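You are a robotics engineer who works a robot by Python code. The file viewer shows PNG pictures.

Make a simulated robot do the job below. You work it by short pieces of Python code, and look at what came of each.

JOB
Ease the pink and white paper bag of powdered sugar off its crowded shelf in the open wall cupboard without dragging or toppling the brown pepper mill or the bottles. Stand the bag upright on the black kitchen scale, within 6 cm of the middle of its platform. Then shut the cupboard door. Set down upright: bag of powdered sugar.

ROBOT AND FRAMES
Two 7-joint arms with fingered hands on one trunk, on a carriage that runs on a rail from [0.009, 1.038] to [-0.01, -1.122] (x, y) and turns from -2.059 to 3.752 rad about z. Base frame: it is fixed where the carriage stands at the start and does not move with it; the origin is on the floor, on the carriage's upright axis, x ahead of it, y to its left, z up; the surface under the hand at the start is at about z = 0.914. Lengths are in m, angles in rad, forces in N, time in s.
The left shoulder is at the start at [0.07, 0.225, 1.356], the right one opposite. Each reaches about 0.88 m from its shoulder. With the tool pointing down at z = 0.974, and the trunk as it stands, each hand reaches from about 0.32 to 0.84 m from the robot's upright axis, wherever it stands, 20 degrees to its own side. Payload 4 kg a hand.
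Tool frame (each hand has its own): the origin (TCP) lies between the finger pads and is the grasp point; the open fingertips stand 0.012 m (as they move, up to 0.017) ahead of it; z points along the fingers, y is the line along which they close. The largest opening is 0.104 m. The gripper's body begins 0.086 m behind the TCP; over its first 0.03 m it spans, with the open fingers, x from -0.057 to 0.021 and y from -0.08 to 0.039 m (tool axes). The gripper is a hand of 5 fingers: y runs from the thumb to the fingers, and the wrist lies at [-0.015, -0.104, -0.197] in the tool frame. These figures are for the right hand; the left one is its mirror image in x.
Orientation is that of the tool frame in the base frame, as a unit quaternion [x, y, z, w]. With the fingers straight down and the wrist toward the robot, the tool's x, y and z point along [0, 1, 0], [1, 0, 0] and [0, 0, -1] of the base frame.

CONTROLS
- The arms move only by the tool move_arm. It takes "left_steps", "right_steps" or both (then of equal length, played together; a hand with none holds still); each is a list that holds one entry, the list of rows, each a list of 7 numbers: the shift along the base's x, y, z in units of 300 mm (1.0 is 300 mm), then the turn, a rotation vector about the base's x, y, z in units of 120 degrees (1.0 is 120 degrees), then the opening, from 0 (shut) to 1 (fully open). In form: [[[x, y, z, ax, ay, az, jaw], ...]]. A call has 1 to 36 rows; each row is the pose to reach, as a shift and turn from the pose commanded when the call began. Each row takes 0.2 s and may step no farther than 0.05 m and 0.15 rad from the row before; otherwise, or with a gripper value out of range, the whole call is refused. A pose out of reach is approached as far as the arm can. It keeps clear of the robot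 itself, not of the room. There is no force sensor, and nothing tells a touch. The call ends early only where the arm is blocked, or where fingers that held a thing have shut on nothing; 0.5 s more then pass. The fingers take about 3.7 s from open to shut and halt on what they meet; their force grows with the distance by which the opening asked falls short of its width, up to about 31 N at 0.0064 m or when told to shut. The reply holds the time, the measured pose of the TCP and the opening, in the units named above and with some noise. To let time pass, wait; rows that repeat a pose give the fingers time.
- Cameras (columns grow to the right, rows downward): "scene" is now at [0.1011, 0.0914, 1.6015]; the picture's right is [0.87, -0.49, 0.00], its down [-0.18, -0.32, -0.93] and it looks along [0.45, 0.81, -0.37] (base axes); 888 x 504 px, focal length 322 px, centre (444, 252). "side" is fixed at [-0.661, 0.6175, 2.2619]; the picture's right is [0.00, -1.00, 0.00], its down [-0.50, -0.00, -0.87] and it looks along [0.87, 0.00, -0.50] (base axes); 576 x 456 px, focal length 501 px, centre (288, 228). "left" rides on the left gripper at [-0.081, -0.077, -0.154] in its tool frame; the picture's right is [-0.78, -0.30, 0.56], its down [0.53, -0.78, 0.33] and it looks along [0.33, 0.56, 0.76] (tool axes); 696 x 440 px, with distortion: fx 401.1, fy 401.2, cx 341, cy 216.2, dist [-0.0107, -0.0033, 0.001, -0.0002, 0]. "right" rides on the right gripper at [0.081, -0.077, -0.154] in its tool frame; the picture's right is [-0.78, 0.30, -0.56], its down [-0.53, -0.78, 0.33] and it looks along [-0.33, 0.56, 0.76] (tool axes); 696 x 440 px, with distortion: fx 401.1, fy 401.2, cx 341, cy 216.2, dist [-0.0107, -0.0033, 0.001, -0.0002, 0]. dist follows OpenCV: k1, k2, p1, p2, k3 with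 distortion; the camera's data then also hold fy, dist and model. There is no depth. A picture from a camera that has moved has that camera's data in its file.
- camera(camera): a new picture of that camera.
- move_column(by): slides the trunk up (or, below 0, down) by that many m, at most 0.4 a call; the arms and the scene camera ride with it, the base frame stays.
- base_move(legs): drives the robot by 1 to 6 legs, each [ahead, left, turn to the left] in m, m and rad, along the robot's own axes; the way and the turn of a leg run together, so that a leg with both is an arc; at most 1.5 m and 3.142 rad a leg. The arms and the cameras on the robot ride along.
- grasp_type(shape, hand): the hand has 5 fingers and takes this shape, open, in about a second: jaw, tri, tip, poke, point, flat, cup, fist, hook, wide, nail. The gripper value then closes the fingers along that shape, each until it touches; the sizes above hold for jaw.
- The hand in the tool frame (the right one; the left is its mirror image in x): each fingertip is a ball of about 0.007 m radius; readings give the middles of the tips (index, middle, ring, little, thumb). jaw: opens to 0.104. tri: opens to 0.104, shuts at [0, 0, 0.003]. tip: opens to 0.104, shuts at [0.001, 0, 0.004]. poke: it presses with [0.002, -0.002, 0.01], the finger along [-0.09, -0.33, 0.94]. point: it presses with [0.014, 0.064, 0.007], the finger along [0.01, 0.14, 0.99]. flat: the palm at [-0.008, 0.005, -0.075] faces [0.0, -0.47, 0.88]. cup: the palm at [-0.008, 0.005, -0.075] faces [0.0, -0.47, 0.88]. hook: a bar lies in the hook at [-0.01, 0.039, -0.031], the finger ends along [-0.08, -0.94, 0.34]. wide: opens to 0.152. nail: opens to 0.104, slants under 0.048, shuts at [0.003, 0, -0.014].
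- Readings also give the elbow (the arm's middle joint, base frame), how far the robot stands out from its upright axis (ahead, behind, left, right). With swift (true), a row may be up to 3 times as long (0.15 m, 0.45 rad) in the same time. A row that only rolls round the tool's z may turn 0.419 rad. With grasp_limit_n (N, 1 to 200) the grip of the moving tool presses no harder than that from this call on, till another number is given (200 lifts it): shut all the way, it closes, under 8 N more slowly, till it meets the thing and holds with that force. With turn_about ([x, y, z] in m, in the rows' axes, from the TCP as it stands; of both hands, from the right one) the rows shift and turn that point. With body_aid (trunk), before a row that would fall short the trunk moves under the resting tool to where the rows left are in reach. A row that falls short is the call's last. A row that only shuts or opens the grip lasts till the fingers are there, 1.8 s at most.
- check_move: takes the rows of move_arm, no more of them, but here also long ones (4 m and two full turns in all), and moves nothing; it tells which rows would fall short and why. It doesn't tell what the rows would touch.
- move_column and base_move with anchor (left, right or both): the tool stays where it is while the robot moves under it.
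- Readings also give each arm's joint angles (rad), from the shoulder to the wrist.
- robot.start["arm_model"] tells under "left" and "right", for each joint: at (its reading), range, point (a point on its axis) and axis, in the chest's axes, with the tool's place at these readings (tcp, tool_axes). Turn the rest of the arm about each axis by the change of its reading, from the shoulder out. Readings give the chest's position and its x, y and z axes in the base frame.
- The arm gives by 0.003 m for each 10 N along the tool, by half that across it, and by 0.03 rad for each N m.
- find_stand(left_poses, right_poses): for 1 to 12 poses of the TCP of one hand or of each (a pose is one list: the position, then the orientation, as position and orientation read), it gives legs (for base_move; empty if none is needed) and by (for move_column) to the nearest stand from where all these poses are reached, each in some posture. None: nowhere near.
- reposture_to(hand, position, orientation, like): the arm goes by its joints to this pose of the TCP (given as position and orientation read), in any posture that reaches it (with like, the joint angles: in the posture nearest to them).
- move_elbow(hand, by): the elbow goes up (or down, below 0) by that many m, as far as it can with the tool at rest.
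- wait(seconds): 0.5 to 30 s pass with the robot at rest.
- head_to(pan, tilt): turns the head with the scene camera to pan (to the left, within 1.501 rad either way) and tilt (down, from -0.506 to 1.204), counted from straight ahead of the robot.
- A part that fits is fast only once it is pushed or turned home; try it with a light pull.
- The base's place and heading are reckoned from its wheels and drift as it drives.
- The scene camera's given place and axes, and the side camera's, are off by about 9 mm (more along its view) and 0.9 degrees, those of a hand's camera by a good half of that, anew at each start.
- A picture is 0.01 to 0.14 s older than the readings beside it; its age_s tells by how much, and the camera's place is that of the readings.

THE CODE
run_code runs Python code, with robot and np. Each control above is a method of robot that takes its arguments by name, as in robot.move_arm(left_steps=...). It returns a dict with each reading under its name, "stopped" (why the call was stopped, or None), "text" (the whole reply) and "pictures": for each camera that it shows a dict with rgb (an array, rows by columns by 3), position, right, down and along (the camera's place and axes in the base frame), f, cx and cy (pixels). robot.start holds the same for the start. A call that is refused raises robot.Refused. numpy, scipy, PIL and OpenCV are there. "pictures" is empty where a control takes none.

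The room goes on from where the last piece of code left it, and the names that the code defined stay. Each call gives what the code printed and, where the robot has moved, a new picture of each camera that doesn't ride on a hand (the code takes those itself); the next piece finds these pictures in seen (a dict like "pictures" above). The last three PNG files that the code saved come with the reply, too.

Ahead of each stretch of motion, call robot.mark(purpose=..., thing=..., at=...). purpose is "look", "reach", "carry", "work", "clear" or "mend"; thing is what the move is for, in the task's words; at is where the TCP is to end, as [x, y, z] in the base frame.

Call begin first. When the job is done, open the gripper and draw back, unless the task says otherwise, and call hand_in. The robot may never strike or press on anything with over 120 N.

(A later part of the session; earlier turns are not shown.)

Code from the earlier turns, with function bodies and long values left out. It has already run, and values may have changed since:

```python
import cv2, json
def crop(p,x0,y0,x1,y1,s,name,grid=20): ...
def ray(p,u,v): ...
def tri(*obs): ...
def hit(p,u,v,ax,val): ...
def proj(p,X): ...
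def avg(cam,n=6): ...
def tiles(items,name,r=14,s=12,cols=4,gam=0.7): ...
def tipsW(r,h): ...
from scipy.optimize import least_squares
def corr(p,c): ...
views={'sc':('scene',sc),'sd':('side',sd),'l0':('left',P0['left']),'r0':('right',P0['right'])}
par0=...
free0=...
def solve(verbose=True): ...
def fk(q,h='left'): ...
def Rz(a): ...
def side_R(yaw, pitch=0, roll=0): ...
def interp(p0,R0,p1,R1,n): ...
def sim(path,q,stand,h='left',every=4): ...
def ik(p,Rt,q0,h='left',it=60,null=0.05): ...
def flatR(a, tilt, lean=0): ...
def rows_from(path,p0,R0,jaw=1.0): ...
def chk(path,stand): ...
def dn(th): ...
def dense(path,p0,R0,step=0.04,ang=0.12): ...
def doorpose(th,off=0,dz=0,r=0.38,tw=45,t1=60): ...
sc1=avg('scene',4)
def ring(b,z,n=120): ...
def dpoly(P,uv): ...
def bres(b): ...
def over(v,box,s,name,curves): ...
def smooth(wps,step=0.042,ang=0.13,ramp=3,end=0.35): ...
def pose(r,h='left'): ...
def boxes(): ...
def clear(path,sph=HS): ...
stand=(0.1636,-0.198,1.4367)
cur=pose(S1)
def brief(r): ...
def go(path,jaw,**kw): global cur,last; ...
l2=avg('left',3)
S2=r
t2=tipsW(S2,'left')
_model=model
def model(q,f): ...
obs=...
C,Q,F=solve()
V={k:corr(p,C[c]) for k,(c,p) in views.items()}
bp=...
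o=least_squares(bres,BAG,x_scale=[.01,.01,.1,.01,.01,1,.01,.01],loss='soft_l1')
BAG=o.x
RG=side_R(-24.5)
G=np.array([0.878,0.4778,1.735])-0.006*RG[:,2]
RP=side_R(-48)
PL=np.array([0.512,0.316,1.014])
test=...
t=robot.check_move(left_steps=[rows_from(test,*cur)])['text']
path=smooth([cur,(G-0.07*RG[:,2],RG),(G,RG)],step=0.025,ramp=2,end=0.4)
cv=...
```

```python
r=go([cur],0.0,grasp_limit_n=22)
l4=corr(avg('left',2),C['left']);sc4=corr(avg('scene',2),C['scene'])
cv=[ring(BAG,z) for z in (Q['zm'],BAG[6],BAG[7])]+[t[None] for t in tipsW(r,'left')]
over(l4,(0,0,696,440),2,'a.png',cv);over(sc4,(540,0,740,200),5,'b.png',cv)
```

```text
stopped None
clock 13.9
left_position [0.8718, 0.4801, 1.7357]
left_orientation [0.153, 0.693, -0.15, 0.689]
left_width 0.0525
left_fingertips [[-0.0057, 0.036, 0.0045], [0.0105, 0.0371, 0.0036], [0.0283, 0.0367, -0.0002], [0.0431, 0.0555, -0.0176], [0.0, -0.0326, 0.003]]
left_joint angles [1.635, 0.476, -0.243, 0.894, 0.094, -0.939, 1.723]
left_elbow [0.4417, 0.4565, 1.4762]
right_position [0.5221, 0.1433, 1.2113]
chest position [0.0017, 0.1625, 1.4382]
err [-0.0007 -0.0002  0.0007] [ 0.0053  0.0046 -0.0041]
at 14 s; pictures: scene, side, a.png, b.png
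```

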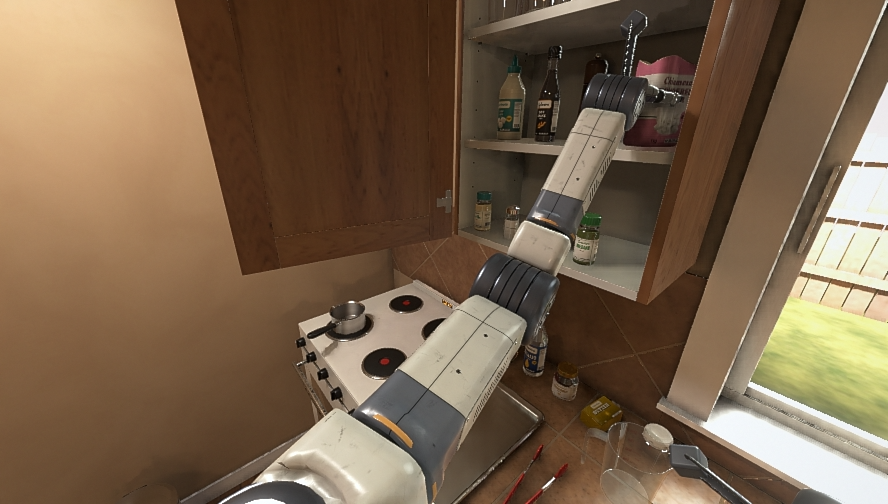

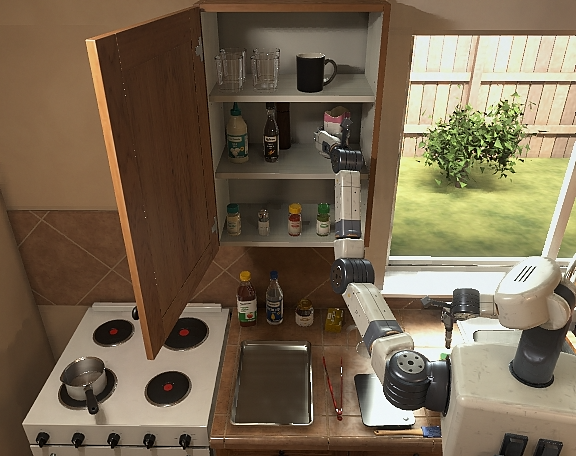

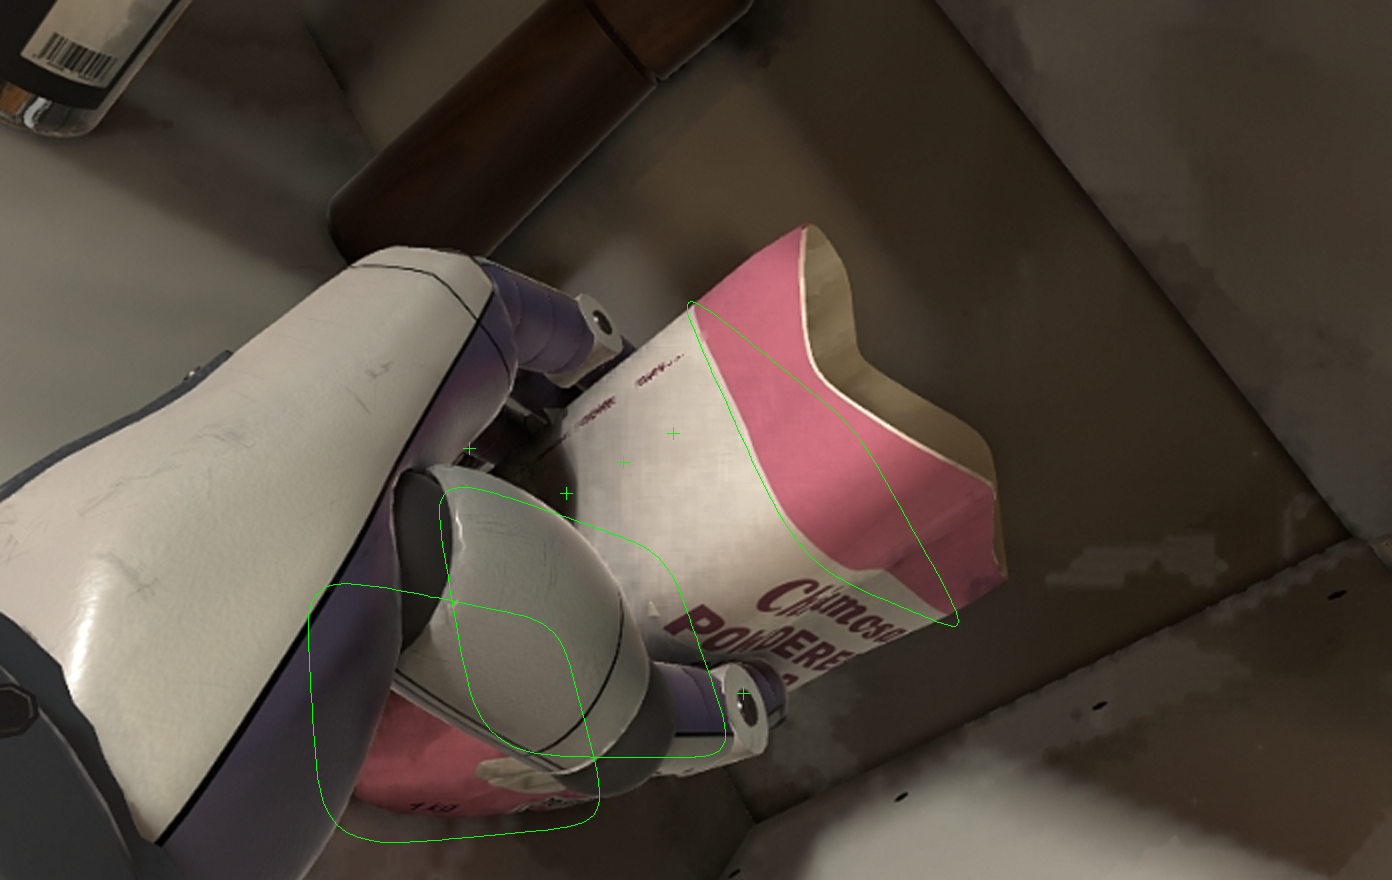

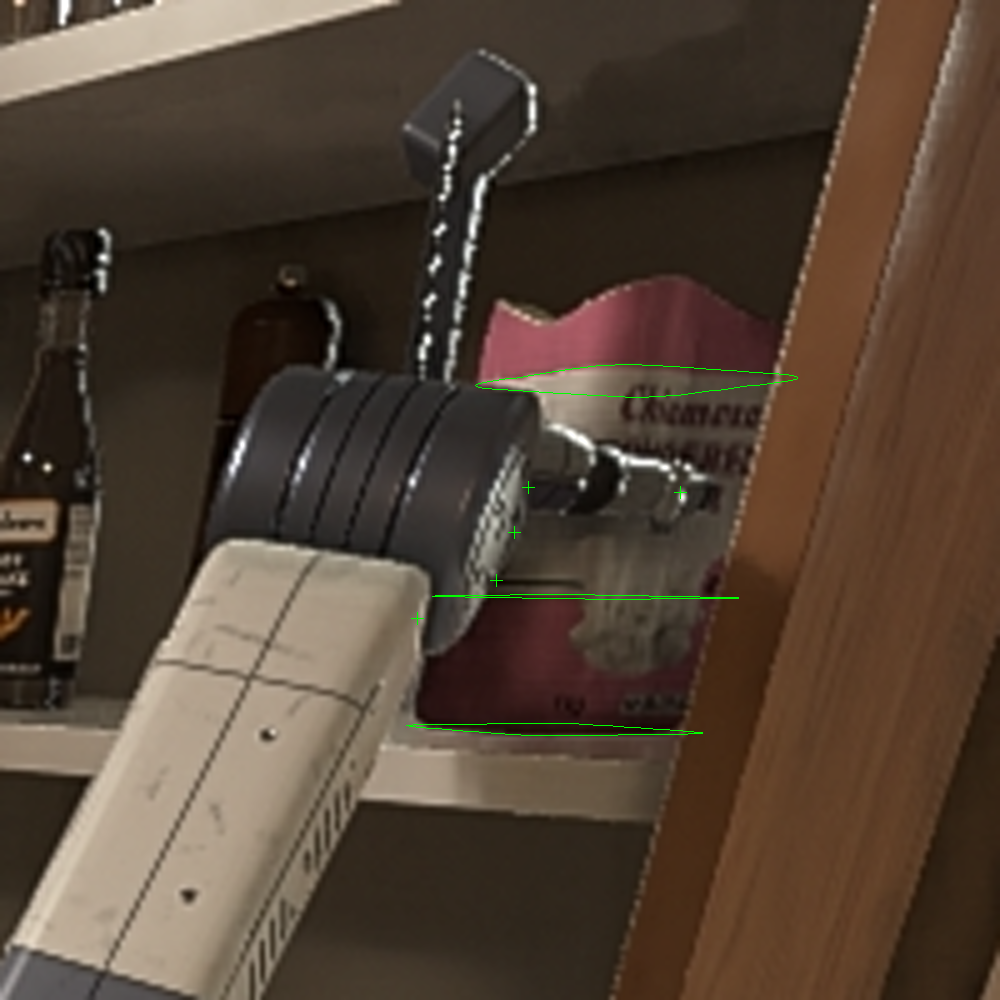

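```python
GR=pose(r)
robot.mark(purpose='carry',thing='bag of powdered sugar',at=PL.tolist())
path=[(G+np.array(d),RG) for d in [(0,0,.004),(-.001,0,.010),(-.005,.001,.016),(-.016,.003,.018),(-.034,.006,.018),(-.054,.009,.018),(-.068,.011,.018)]]
print(clear(path))
r=go(path,0.0)
def bagW(r,zs=None):
    p,Rm=pose(r)
    return [((ring(BAG,z)-GR[0])@GR[1])@Rm.T+p for z in (zs or (Q['zm'],BAG[6],BAG[7]))]
l5=corr(avg('left',2),C['left']);sc5=corr(avg('scene',2),C['scene'])
over(l5,(0,0,696,440),2,'a.png',bagW(r));over(sc5,(540,0,740,200),5,'b.png',bagW(r))
```

```text
{'mid': (0.029, 0, 7), 'up': (0.024, 2, 15), 'wallR': (0.029, 0, 4), 'soy': (0.09, 6, 5)}
stopped None
clock 16.6
left_position [0.8018, 0.4884, 1.7535]
left_orientation [0.152, 0.693, -0.152, 0.688]
left_width 0.0517
left_fingertips [[-0.0055, 0.0364, 0.0037], [0.0117, 0.0357, 0.0043], [0.028, 0.0362, -0.0004], [0.0431, 0.0555, -0.0176], [0.0003, -0.0344, 0.0033]]
left_joint angles [1.569, 0.567, -0.213, 1.218, 0.164, -1.192, 1.721]
left_elbow [0.4306, 0.4849, 1.4556]
right_position [0.5228, 0.1447, 1.2099]
chest position [0.0035, 0.1634, 1.4361]
err [-0.0027 -0.0029  0.0005] [ 0.0015  0.0069 -0.0057]
at 17 s; pictures: scene, side, a.png, b.png
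```

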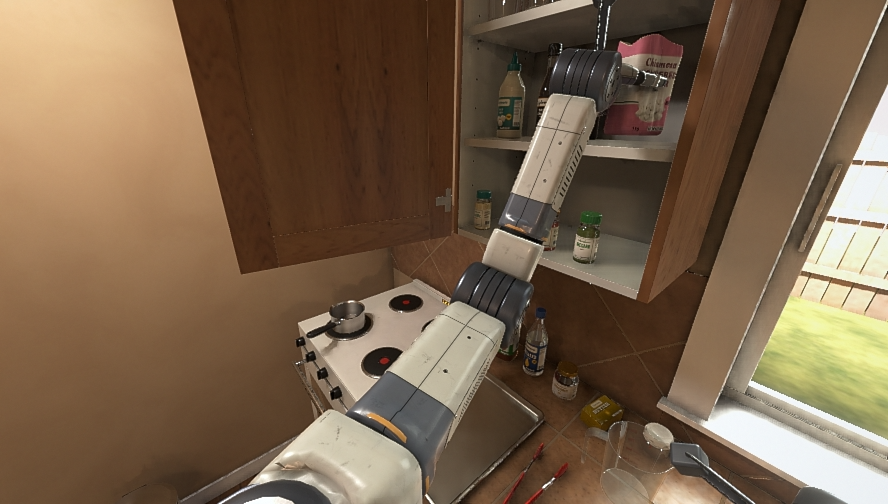

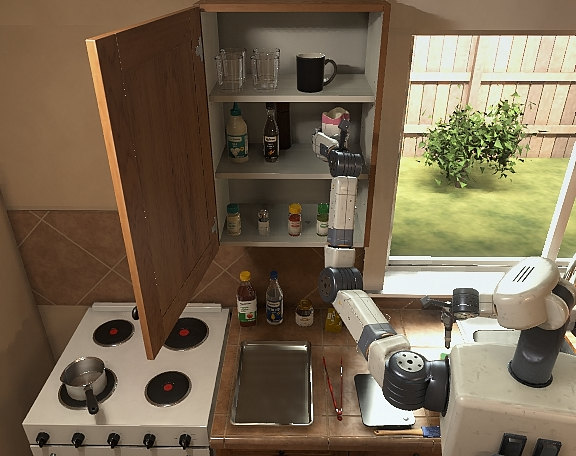

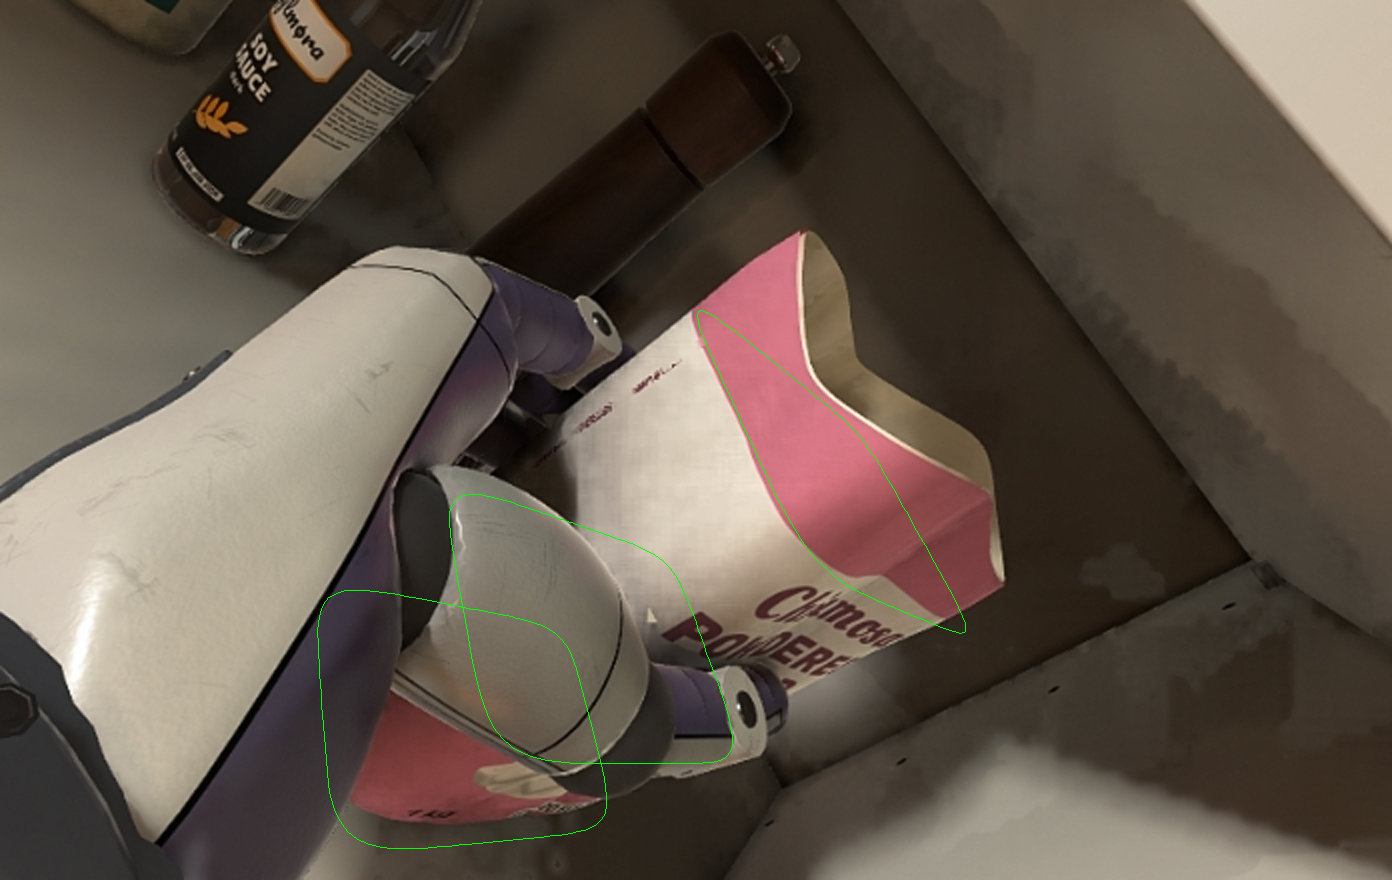

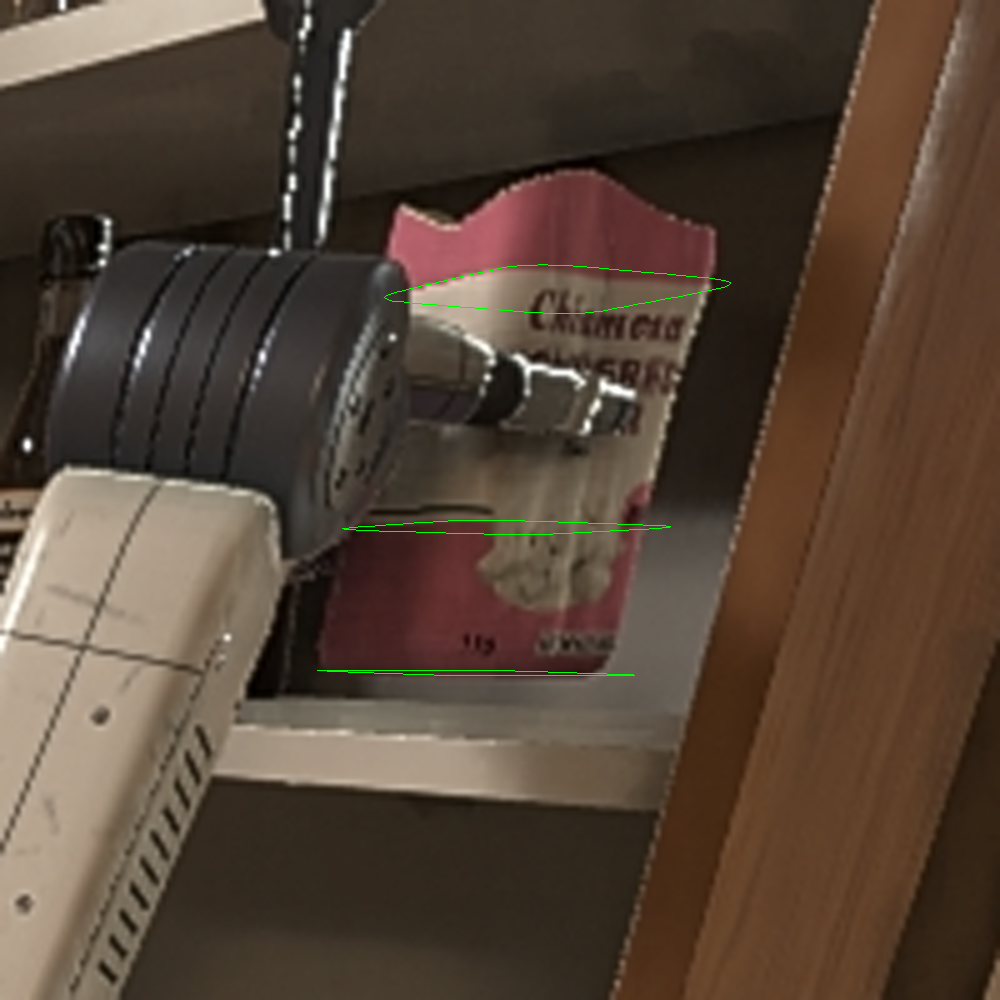

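```python
tiles([(V['r0'],18,106),(V['r1'],40,212),(V['r1'],10,205),(V['sc'],599,482),(V['l1'],540,45),(V['l0'],600,148),(V['l0'],660,50),(V['l1'],680,120)],'a.png',r=20,s=8)
crop(V['l0'],420,0,696,180,4,'b.png',20)
```

```text
at 17 s; pictures: a.png, b.png
```

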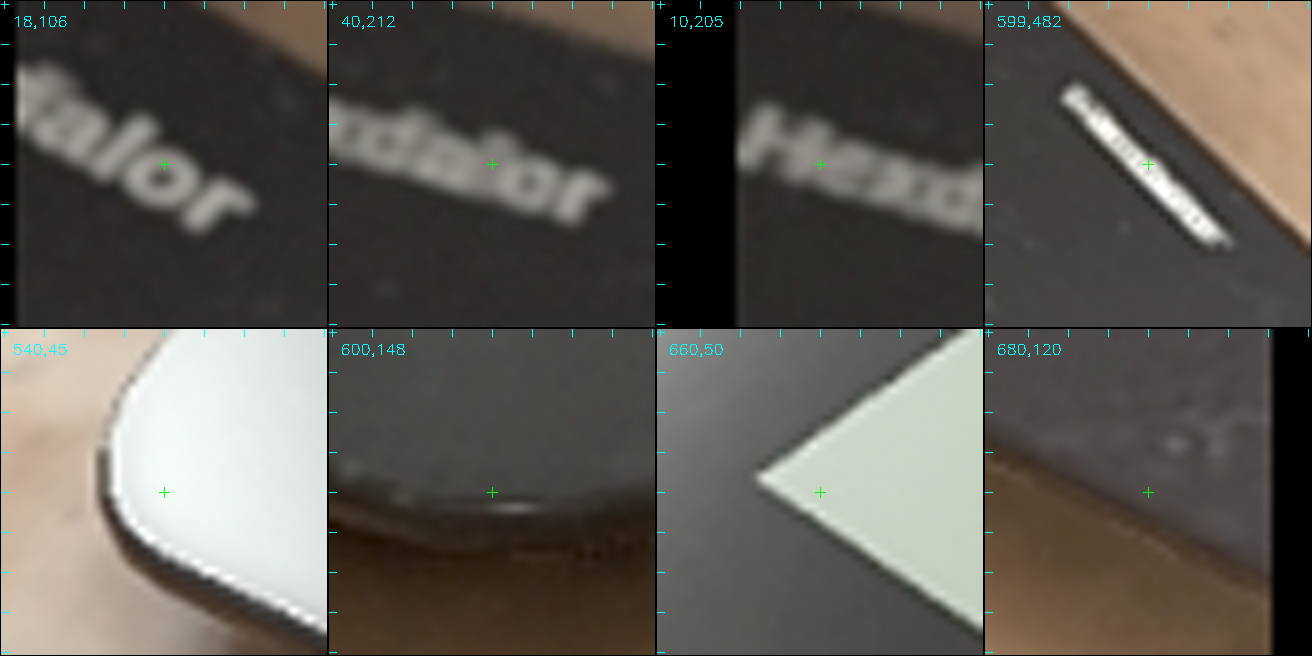

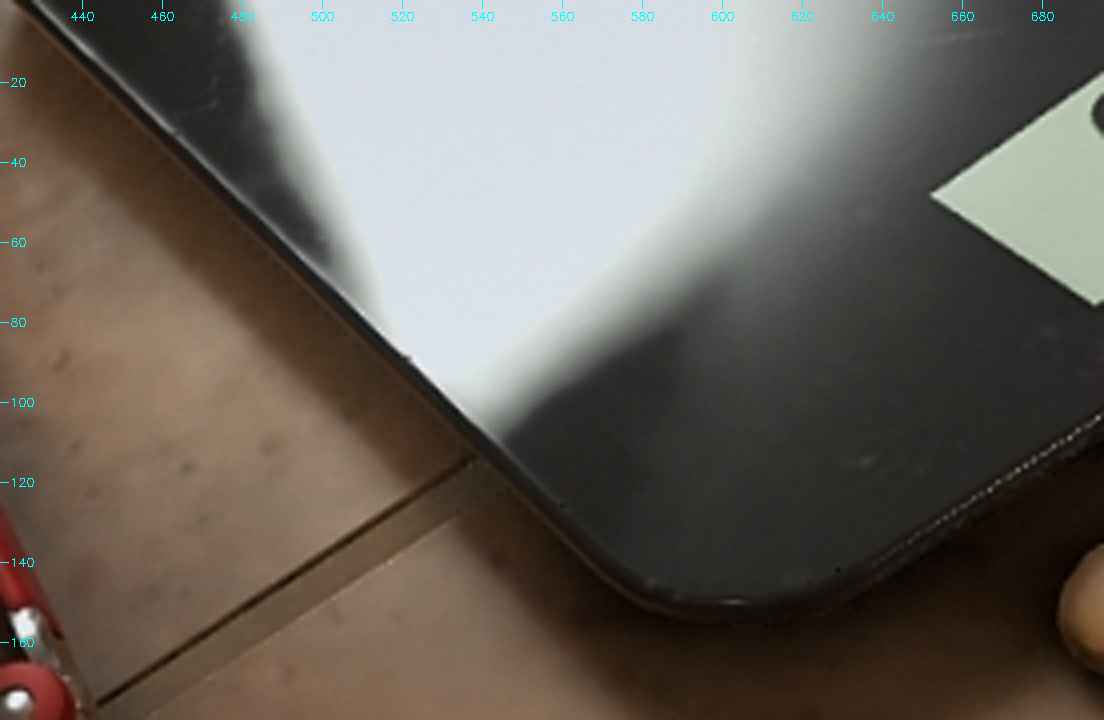

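```python
print(tri((V['r0'],29.5,111.3),(V['r1'],55,215),(V['sc'],609.3,491.8)),tri((V['r1'],3.5,202.5),(V['sc'],590.3,473.7)))
sp=[('l0',428,0),('l0',480,51),('l0',535,101),('l0',582,145.5),('l0',603,150),('l0',650,132),('l0',694,104),('l1',541.5,25),('l1',533.3,43),('l1',540,52.5),('l1',560,62.5),('l1',692,130),
('r0',0,73),('r0',100,130),('r0',111,148),('r0',0,294),('r1',0,181),('r1',115,214),('r1',128,233),('r1',54,439),('sc',503,495),('sc',560,451.5),('sc',569,448),('sc',587,462),('sc',619.3,492.5),('sd',375,373),('sd',385,425.3),('sd',359,400),('sd',408.5,400)]
def sres(s):
    out=[]
    for v,u,w in sp:
        o,d=ray(V[v],u,w);X=o+d*(s[2]-o[2])/d[2];x=np.abs((X-s[:3])@Rz(s[3]))[:2]-s[4:6]+s[6]
        out.append((np.linalg.norm(np.maximum(x,0))+min(x.max(),0)-s[6])/(0.003 if v[0]=='s' else 0.0015))
    return out
o=least_squares(sres,[.512,.315,.93,0,.11,.085,.015],x_scale=.01);SCL=o.x;print(SCL.round(4),o.cost,np.sqrt(np.diag(np.linalg.inv(o.jac.T@o.jac))).round(4))
hb=GR[0][2]-Q['zm']+0.0015;print('TCP above bag bottom',hb)
RP=side_R(-45);PL=np.array([SCL[0]+0.006,SCL[1],SCL[2]+hb])-0.006*RP[:,2];print(PL)
HOV=PL+[0,0,0.022]
path=smooth([cur,(np.array([0.645,0.515,1.751]),side_R(-28)),(np.array([0.61,0.515,1.64]),side_R(-34)),(np.array([0.59,0.49,1.42]),side_R(-42)),(np.array([0.54,0.40,1.15]),RP),(HOV+[0.004,0.012,0.022],RP),(HOV,RP)],step=0.036)
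BS=np.array([(x,y,z+0.006,0.012) for x in (-0.058,0,0.073) for y in (-.022,.022) for z in (-.037,.037)])
print(len(path),clear(path),clear(path,BS))
print(robot.check_move(left_steps=[rows_from(path+[(PL-[0,0,.005],RP)],*cur,0)])['text'])
q=sim(path,np.array(r['left_joint angles']),stand,every=2)
```

```text
(array([0.6057, 0.296 , 0.932 ]), [0.001, 0.0008, 0.0003]) (array([0.6009, 0.3354, 0.9362]), [0.0012, 0.0012])
[0.5133 0.3125 0.9314 0.0482 0.1087 0.0848 0.0193] 5.77974144530625 [0.001  0.0005 0.0018 0.0065 0.0006 0.0006 0.0026]
TCP above bag bottom 0.08470127790390597
[0.51509732 0.31670894 1.01606881]
29 {'bottom': (0.07, 14, 1), 'mid': (0.042, 0, 7), 'up': (0.089, 0, 15), 'wallR': (0.042, 0, 4), 'soy': (0.091, 0, 5), 'counter': (0.063, 28, 14), 'scale': (0.047, 28, 7), 'tongs': (0.053, 28, 9), 'jug': (0.072, 24, 2), 'bowl': (0.092, 28, 4), 'rhand': (0.091, 23, 4)} {'bottom': (0.057, 12, 11), 'mid': (0.015, 4, 11), 'up': (0.046, 0, 0), 'wallR': (0.054, 0, 1), 'counter': (0.037, 28, 8), 'scale': (0.02, 28, 8), 'tongs': (0.068, 26, 10), 'jug': (0.053, 22, 11), 'bowl': (0.073, 28, 9), 'rhand': (0.047, 25, 1)}
every row is in reach
left fingertips at the last pose, as now bent (base frame): [[0.543, 0.338, 1.016], [0.543, 0.338, 0.999], [0.54, 0.341, 0.983], [0.542, 0.368, 0.969], [0.493, 0.289, 1.011]]
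1 [0.772 0.497 1.753] q [ 1.52  0.61 -0.19  1.34  0.19 -1.27  1.73] e 0.0 elb [0.43 0.5  1.44] wr [0.55 0.48 1.74]
3 [0.71  0.507 1.753] q [ 1.46  0.69 -0.12  1.57  0.28 -1.43  1.73] e 0.0 elb [0.42 0.53 1.43] wr [0.49 0.5  1.74]
5 [0.64  0.515 1.749] q [ 1.4   0.78 -0.02  1.77  0.42 -1.59  1.73] e 0.0 elb [0.4  0.56 1.42] wr [0.42 0.52 1.73]
7 [0.617 0.515 1.683] q [ 1.1   0.84  0.18  1.98  0.55 -1.56  1.77] e 0.0 elb [0.37 0.58 1.35] wr [0.39 0.53 1.67]
9 [0.606 0.514 1.613] q [ 0.77  0.8   0.41  2.12  0.63 -1.46  1.74] e 0.0 elb [0.33 0.58 1.28] wr [0.38 0.54 1.6 ]
11 [0.6   0.509 1.542] q [ 0.5   0.68  0.58  2.21  0.67 -1.34  1.65] e 0.0 elb [0.29 0.56 1.22] wr [0.38 0.55 1.53]
13 [0.595 0.499 1.472] q [ 0.28  0.54  0.67  2.26  0.72 -1.19  1.53] e 0.0 elb [0.24 0.53 1.17] wr [0.38 0.55 1.46]
15 [0.588 0.487 1.403] q [ 0.09  0.39  0.69  2.28  0.76 -1.01  1.4 ] e 0.0 elb [0.19 0.5  1.13] wr [0.37 0.54 1.39]
17 [0.577 0.471 1.335] q [-0.08  0.27  0.66  2.26  0.81 -0.81  1.25] e 0.0 elb [0.12 0.47 1.11] wr [0.36 0.53 1.32]
19 [0.565 0.451 1.268] q [-0.23  0.19  0.58  2.21  0.9  -0.6   1.09] e 0.0 elb [0.07 0.46 1.11] wr [0.35 0.51 1.25]
21 [0.551 0.425 1.203] q [-0.37  0.18  0.45  2.13  1.01 -0.35  0.91] e 0.0 elb [0.03 0.46 1.12] wr [0.34 0.49 1.19]
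23 [0.538 0.395 1.141] q [-0.47  0.27  0.23  2.02  1.14 -0.03  0.77] e 0.0 elb [0.01 0.49 1.14] wr [0.32 0.46 1.13]
25 [0.525 0.35  1.087] q [-0.47  0.33  0.    1.9   1.12  0.23  0.76] e 0.0 elb [0.01 0.5  1.14] wr [0.31 0.42 1.07]
27 [0.517 0.322 1.049] q [-0.43  0.34 -0.14  1.79  1.06  0.37  0.8 ] e 0.0 elb [0.02 0.5  1.14] wr [0.3  0.39 1.03]
28 [0.515 0.317 1.038] q [-0.42  0.35 -0.17  1.75  1.05  0.41  0.82] e 0.0 elb [0.03 0.5  1.14] wr [0.3  0.38 1.02]
at 17 s; pictures: scene, side
```

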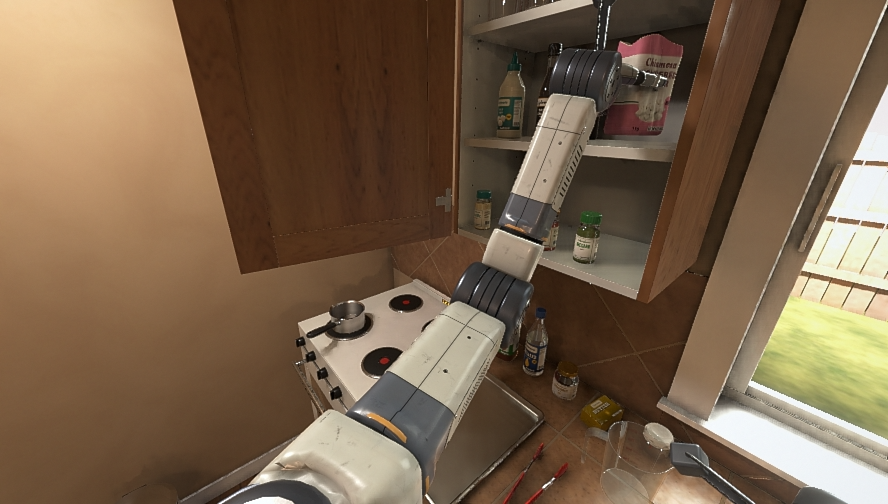

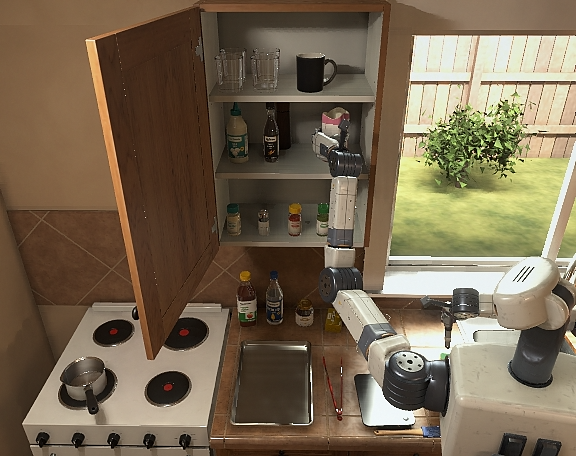

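```python
PL=np.array([SCL[0]+0.008,SCL[1],SCL[2]+hb])-0.006*RP[:,2];HOV=PL+[0,0,0.02]
path=smooth([cur,(np.array([0.645,0.515,1.752]),side_R(-28)),(np.array([0.612,0.517,1.71]),side_R(-30.5)),(np.array([0.59,0.49,1.42]),side_R(-42)),(np.array([0.54,0.40,1.15]),RP),(HOV+[0.004,0.012,0.022],RP),(HOV,RP)],step=0.033)
print(len(path),clear(path),clear(path,BS))
t=robot.check_move(left_steps=[rows_from(path+[(PL-[0,0,.005],RP)],*cur,0)])['text'];print(t)
if t.startswith('every'):
    robot.mark(purpose='carry',thing='bag of powdered sugar',at=PL.tolist())
    r=go(path,0.0)
    l6=corr(avg('left',2),C['left']);r6=corr(avg('right',2),C['right'])
    so=[np.array([[a*SCL[4],b*SCL[5],0] for a,b in [(1,1),(1,-1),(-1,-1),(-1,1)]])@Rz(SCL[3]).T+SCL[:3],SCL[None,:3]]
    over(l6,(0,0,696,440),2,'a.png',bagW(r)+so);over(r6,(0,0,696,440),2,'b.png',so)
```

```text
32 {'bottom': (0.071, 16, 1), 'mid': (0.042, 0, 7), 'up': (0.088, 0, 15), 'wallR': (0.042, 0, 4), 'soy': (0.09, 0, 5), 'counter': (0.06, 31, 14), 'scale': (0.045, 31, 7), 'tongs': (0.052, 31, 9), 'jug': (0.07, 26, 2), 'bowl': (0.091, 31, 4), 'rhand': (0.091, 26, 4)} {'bottom': (0.058, 14, 11), 'mid': (0.015, 0, 8), 'up': (0.046, 0, 0), 'wallR': (0.054, 0, 1), 'counter': (0.035, 31, 8), 'scale': (0.018, 31, 8), 'tongs': (0.067, 29, 10), 'jug': (0.054, 25, 11), 'bowl': (0.073, 31, 9), 'rhand': (0.049, 27, 1)}
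every row is in reach
left fingertips at the last pose, as now bent (base frame): [[0.545, 0.338, 1.016], [0.545, 0.338, 0.999], [0.542, 0.341, 0.983], [0.544, 0.368, 0.969], [0.495, 0.289, 1.011]]
stopped None
clock 24.3
left_position [0.5178, 0.3152, 1.0368]
left_orientation [0.27, 0.655, -0.273, 0.651]
left_width 0.0512
left_fingertips [[-0.0055, 0.0364, 0.0037], [0.0117, 0.0357, 0.0043], [0.028, 0.0362, -0.0004], [0.0431, 0.0555, -0.0176], [0.0019, -0.0335, 0.0036]]
left_joint angles [-0.426, 0.281, -0.108, 1.751, 0.894, 0.344, 0.922]
left_elbow [0.0165, 0.4815, 1.1313]
right_position [0.5226, 0.1438, 1.2116]
chest position [0.0021, 0.1638, 1.4358]
err [ 0.0007 -0.0015  0.0007] [-0.0018  0.0068 -0.0027]
at 24 s; pictures: scene, side, a.png, b.png
```

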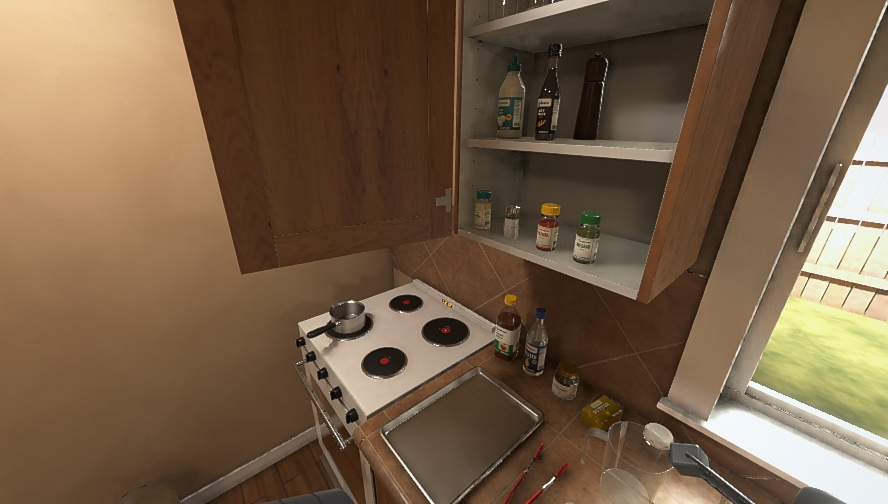

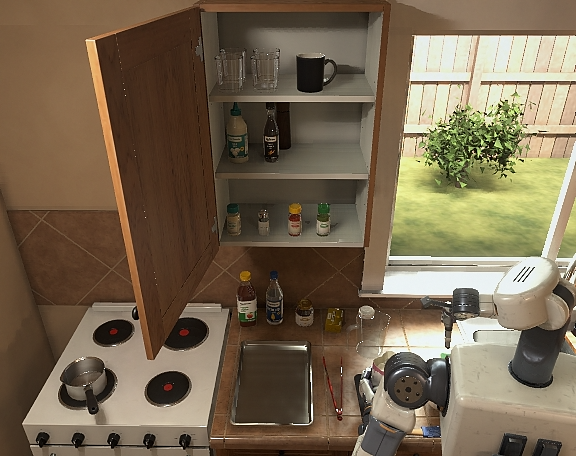

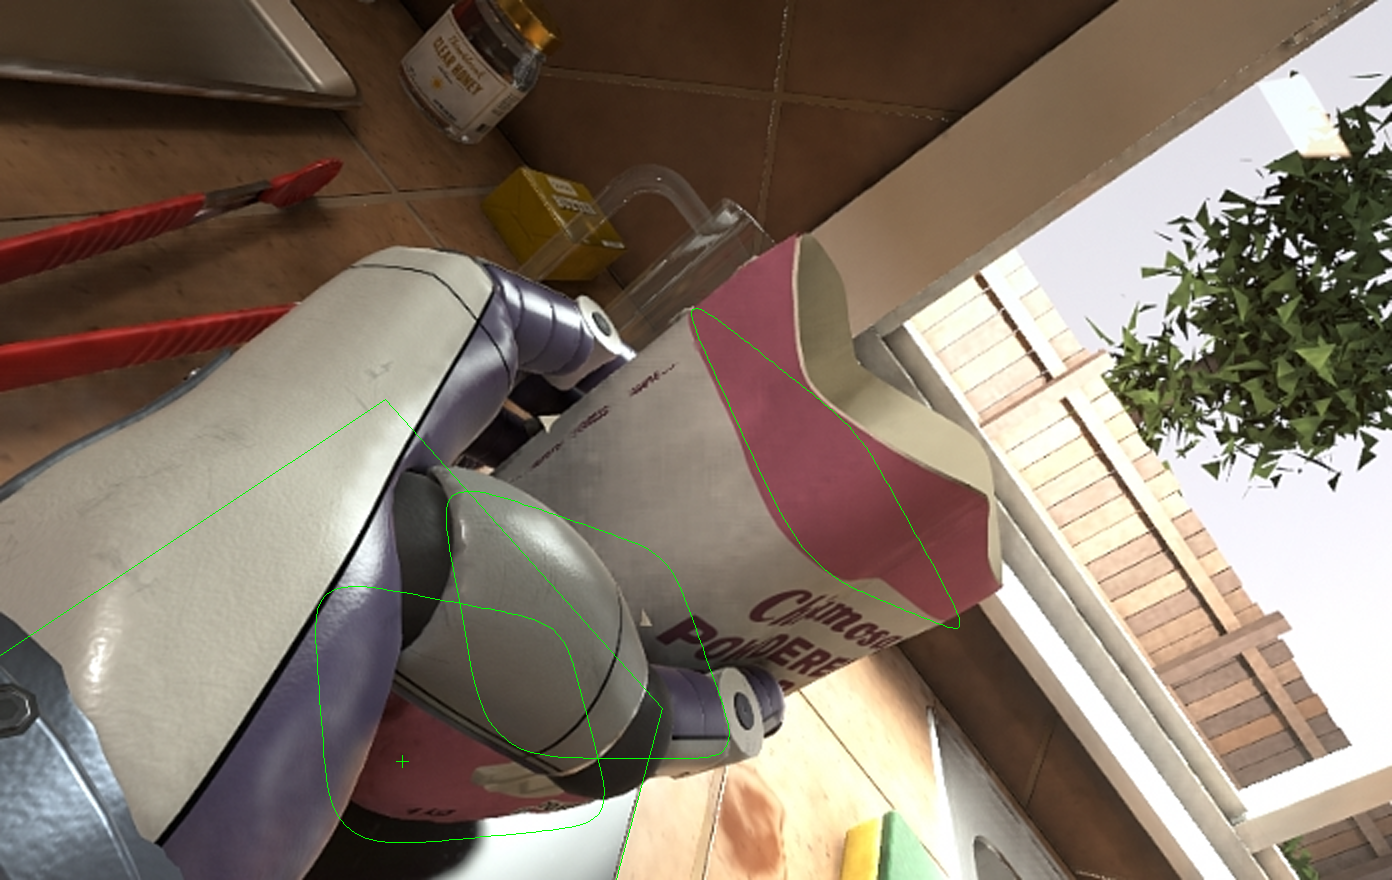

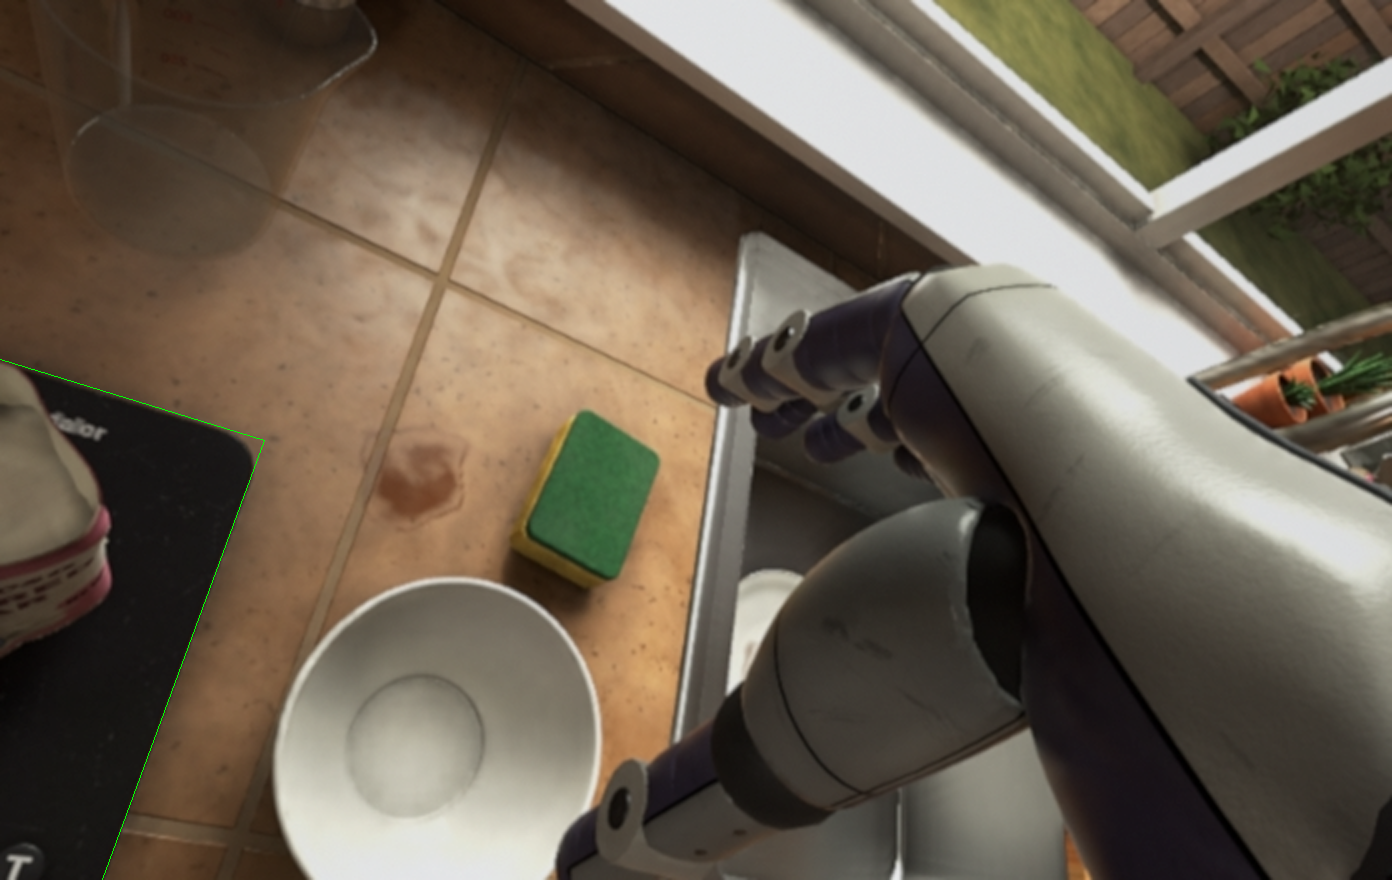

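```python
PL[2]=1.0135
path=[(np.array([PL[0],PL[1],z]),RP) for z in (1.029,1.021,1.016,1.0135)]
r=go(path,0.0)
l7=corr(avg('left',2),C['left']);r7=corr(avg('right',2),C['right'])
def track(a,b,u,v,h=14,s=12):
    A=cv2.cvtColor(a['rgb'],cv2.COLOR_RGB2GRAY);B=cv2.cvtColor(b['rgb'],cv2.COLOR_RGB2GRAY)
    up=lambda x:cv2.resize(x,None,fx=4,fy=4,interpolation=cv2.INTER_CUBIC)
    M=cv2.matchTemplate(up(B[v-h-s:v+h+s,u-h-s:u+h+s]),up(A[v-h:v+h,u-h:u+h]),cv2.TM_CCOEFF_NORMED);_,mx,_,l=cv2.minMaxLoc(M)
    return l[0]/4-s,l[1]/4-s,round(mx,2)
for nm,b in (('lifted',l5),('hover',l6),('down',l7)): print(nm,[track(l4,b,*u) for u in [(395,300,14),(325,188,8),(217,403,8)]])
over(l7,(0,0,696,440),2,'a.png',so)
```

```text
stopped None
clock 25.6
left_position [0.517, 0.3151, 1.0152]
left_orientation [0.272, 0.654, -0.27, 0.652]
left_width 0.0512
left_fingertips [[-0.0055, 0.0364, 0.0037], [0.0104, 0.0354, 0.0047], [0.028, 0.0362, -0.0004], [0.0431, 0.0555, -0.0176], [-0.0003, -0.0344, 0.0028]]
left_joint angles [-0.394, 0.311, -0.159, 1.665, 0.873, 0.422, 0.972]
left_elbow [0.0274, 0.4886, 1.127]
right_position [0.5219, 0.1431, 1.2107]
chest position [0.0021, 0.1626, 1.4365]
err [-0.0001 -0.0016  0.0017] [ 0.0037  0.0015 -0.0014]
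lifted [(-0.75, 3.25, 0.96), (-2.5, 4.0, 0.85), (-1.0, 3.0, 0.79)]
hover [(-3.5, 5.0, 0.94), (-2.75, 4.25, 0.88), (-12.0, 7.75, 0.77)]
down [(-0.5, 3.25, 0.95), (-1.0, 3.25, 0.9), (-12.0, 8.0, 0.81)]
at 26 s; pictures: scene, side, a.png
```

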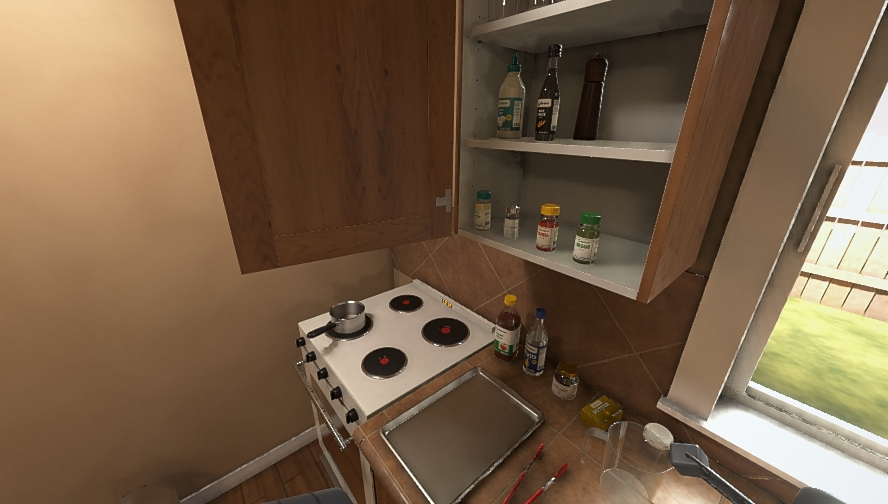

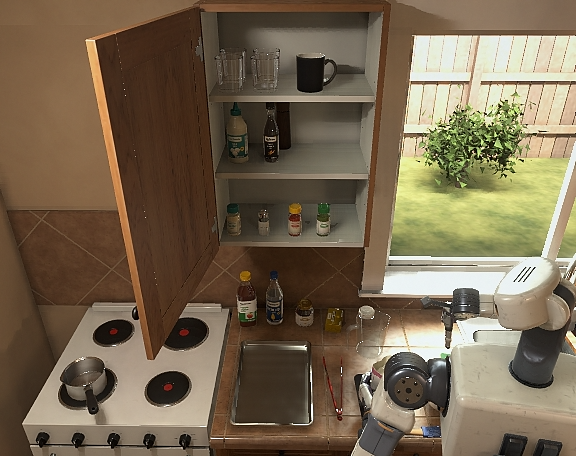

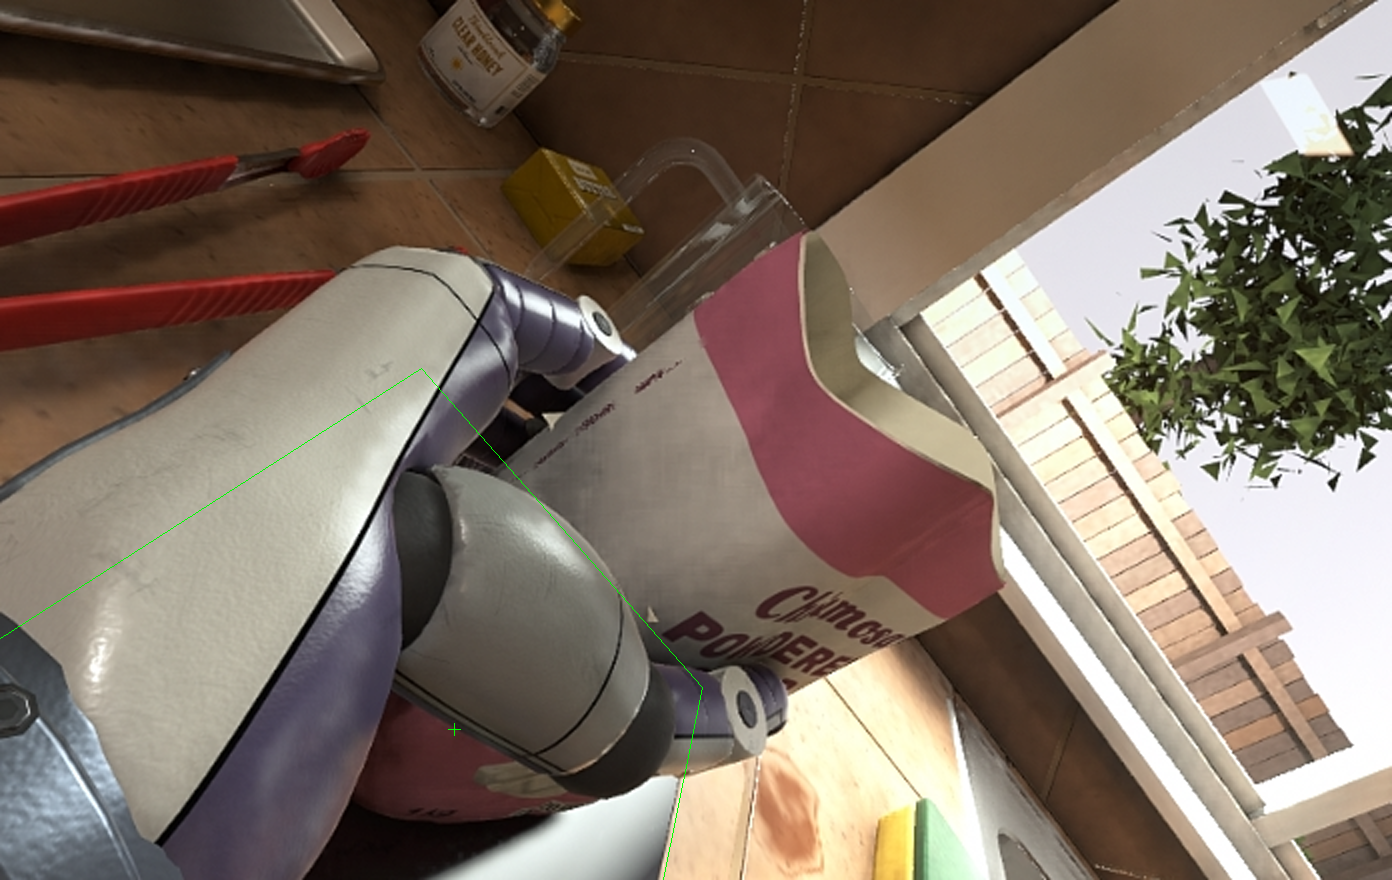

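```python
B1=PL-0.085*RP[:,2]+[0,0,0.028]
robot.mark(purpose='clear',thing='bag of powdered sugar',at=B1.tolist())
r=go([cur],1.0)
l8=corr(avg('left',2),C['left']);over(l8,(0,0,696,440),2,'a.png',so)
print('hinge edge low',tri((V['sc'],489,198.5),(V['sd'],218.3,249),(V['sc1'],451.5,236)))
fi=tri((V['sc'],309,211),(V['sc1'],242,273.8),(V['sd'],153.5,359));print('free inner',fi,'outer',hit(V['sd'],147.3,359,2,fi[0][2]),hit(V['sd'],85,39.5,2,Q['zt']),hit(V['sd'],94.5,39.5,2,Q['zt']))
m=model(Q,F);print(m['bL'],m['bRo'])
crop(sc1,420,170,480,250,12,'b.png',10)
```

```text
stopped None
clock 27.8
left_position [0.5165, 0.316, 1.0137]
left_orientation [0.272, 0.654, -0.27, 0.652]
left_width 0.1013
left_fingertips [[-0.0059, 0.059, 0.0027], [0.0104, 0.058, 0.0031], [0.0263, 0.0598, 0.0008], [0.0429, 0.0567, -0.0192], [0.0007, -0.0601, 0.0025]]
left_joint angles [-0.393, 0.312, -0.162, 1.656, 0.869, 0.429, 0.977]
left_elbow [0.0293, 0.4899, 1.1287]
right_position [0.5216, 0.1426, 1.2114]
chest position [0.0006, 0.162, 1.4368]
err [-0.0006 -0.0007  0.0002] [ 0.0037  0.0015 -0.0014]
hinge edge low (array([0.6937, 0.8552, 1.4007]), [0.0009, 0.001, 0.0018])
free inner (array([0.2053, 0.945 , 1.4011]), [0.001, 0.0003, 0.001]) outer [0.2066 0.9601 1.4011] [0.2054 0.9604 2.1192] [0.2052 0.9446 2.1192]
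[0.71500479 0.8524823  1.41850737] [0.71121883 0.37237432 1.40083328]
at 28 s; pictures: scene, side, a.png, b.png
```

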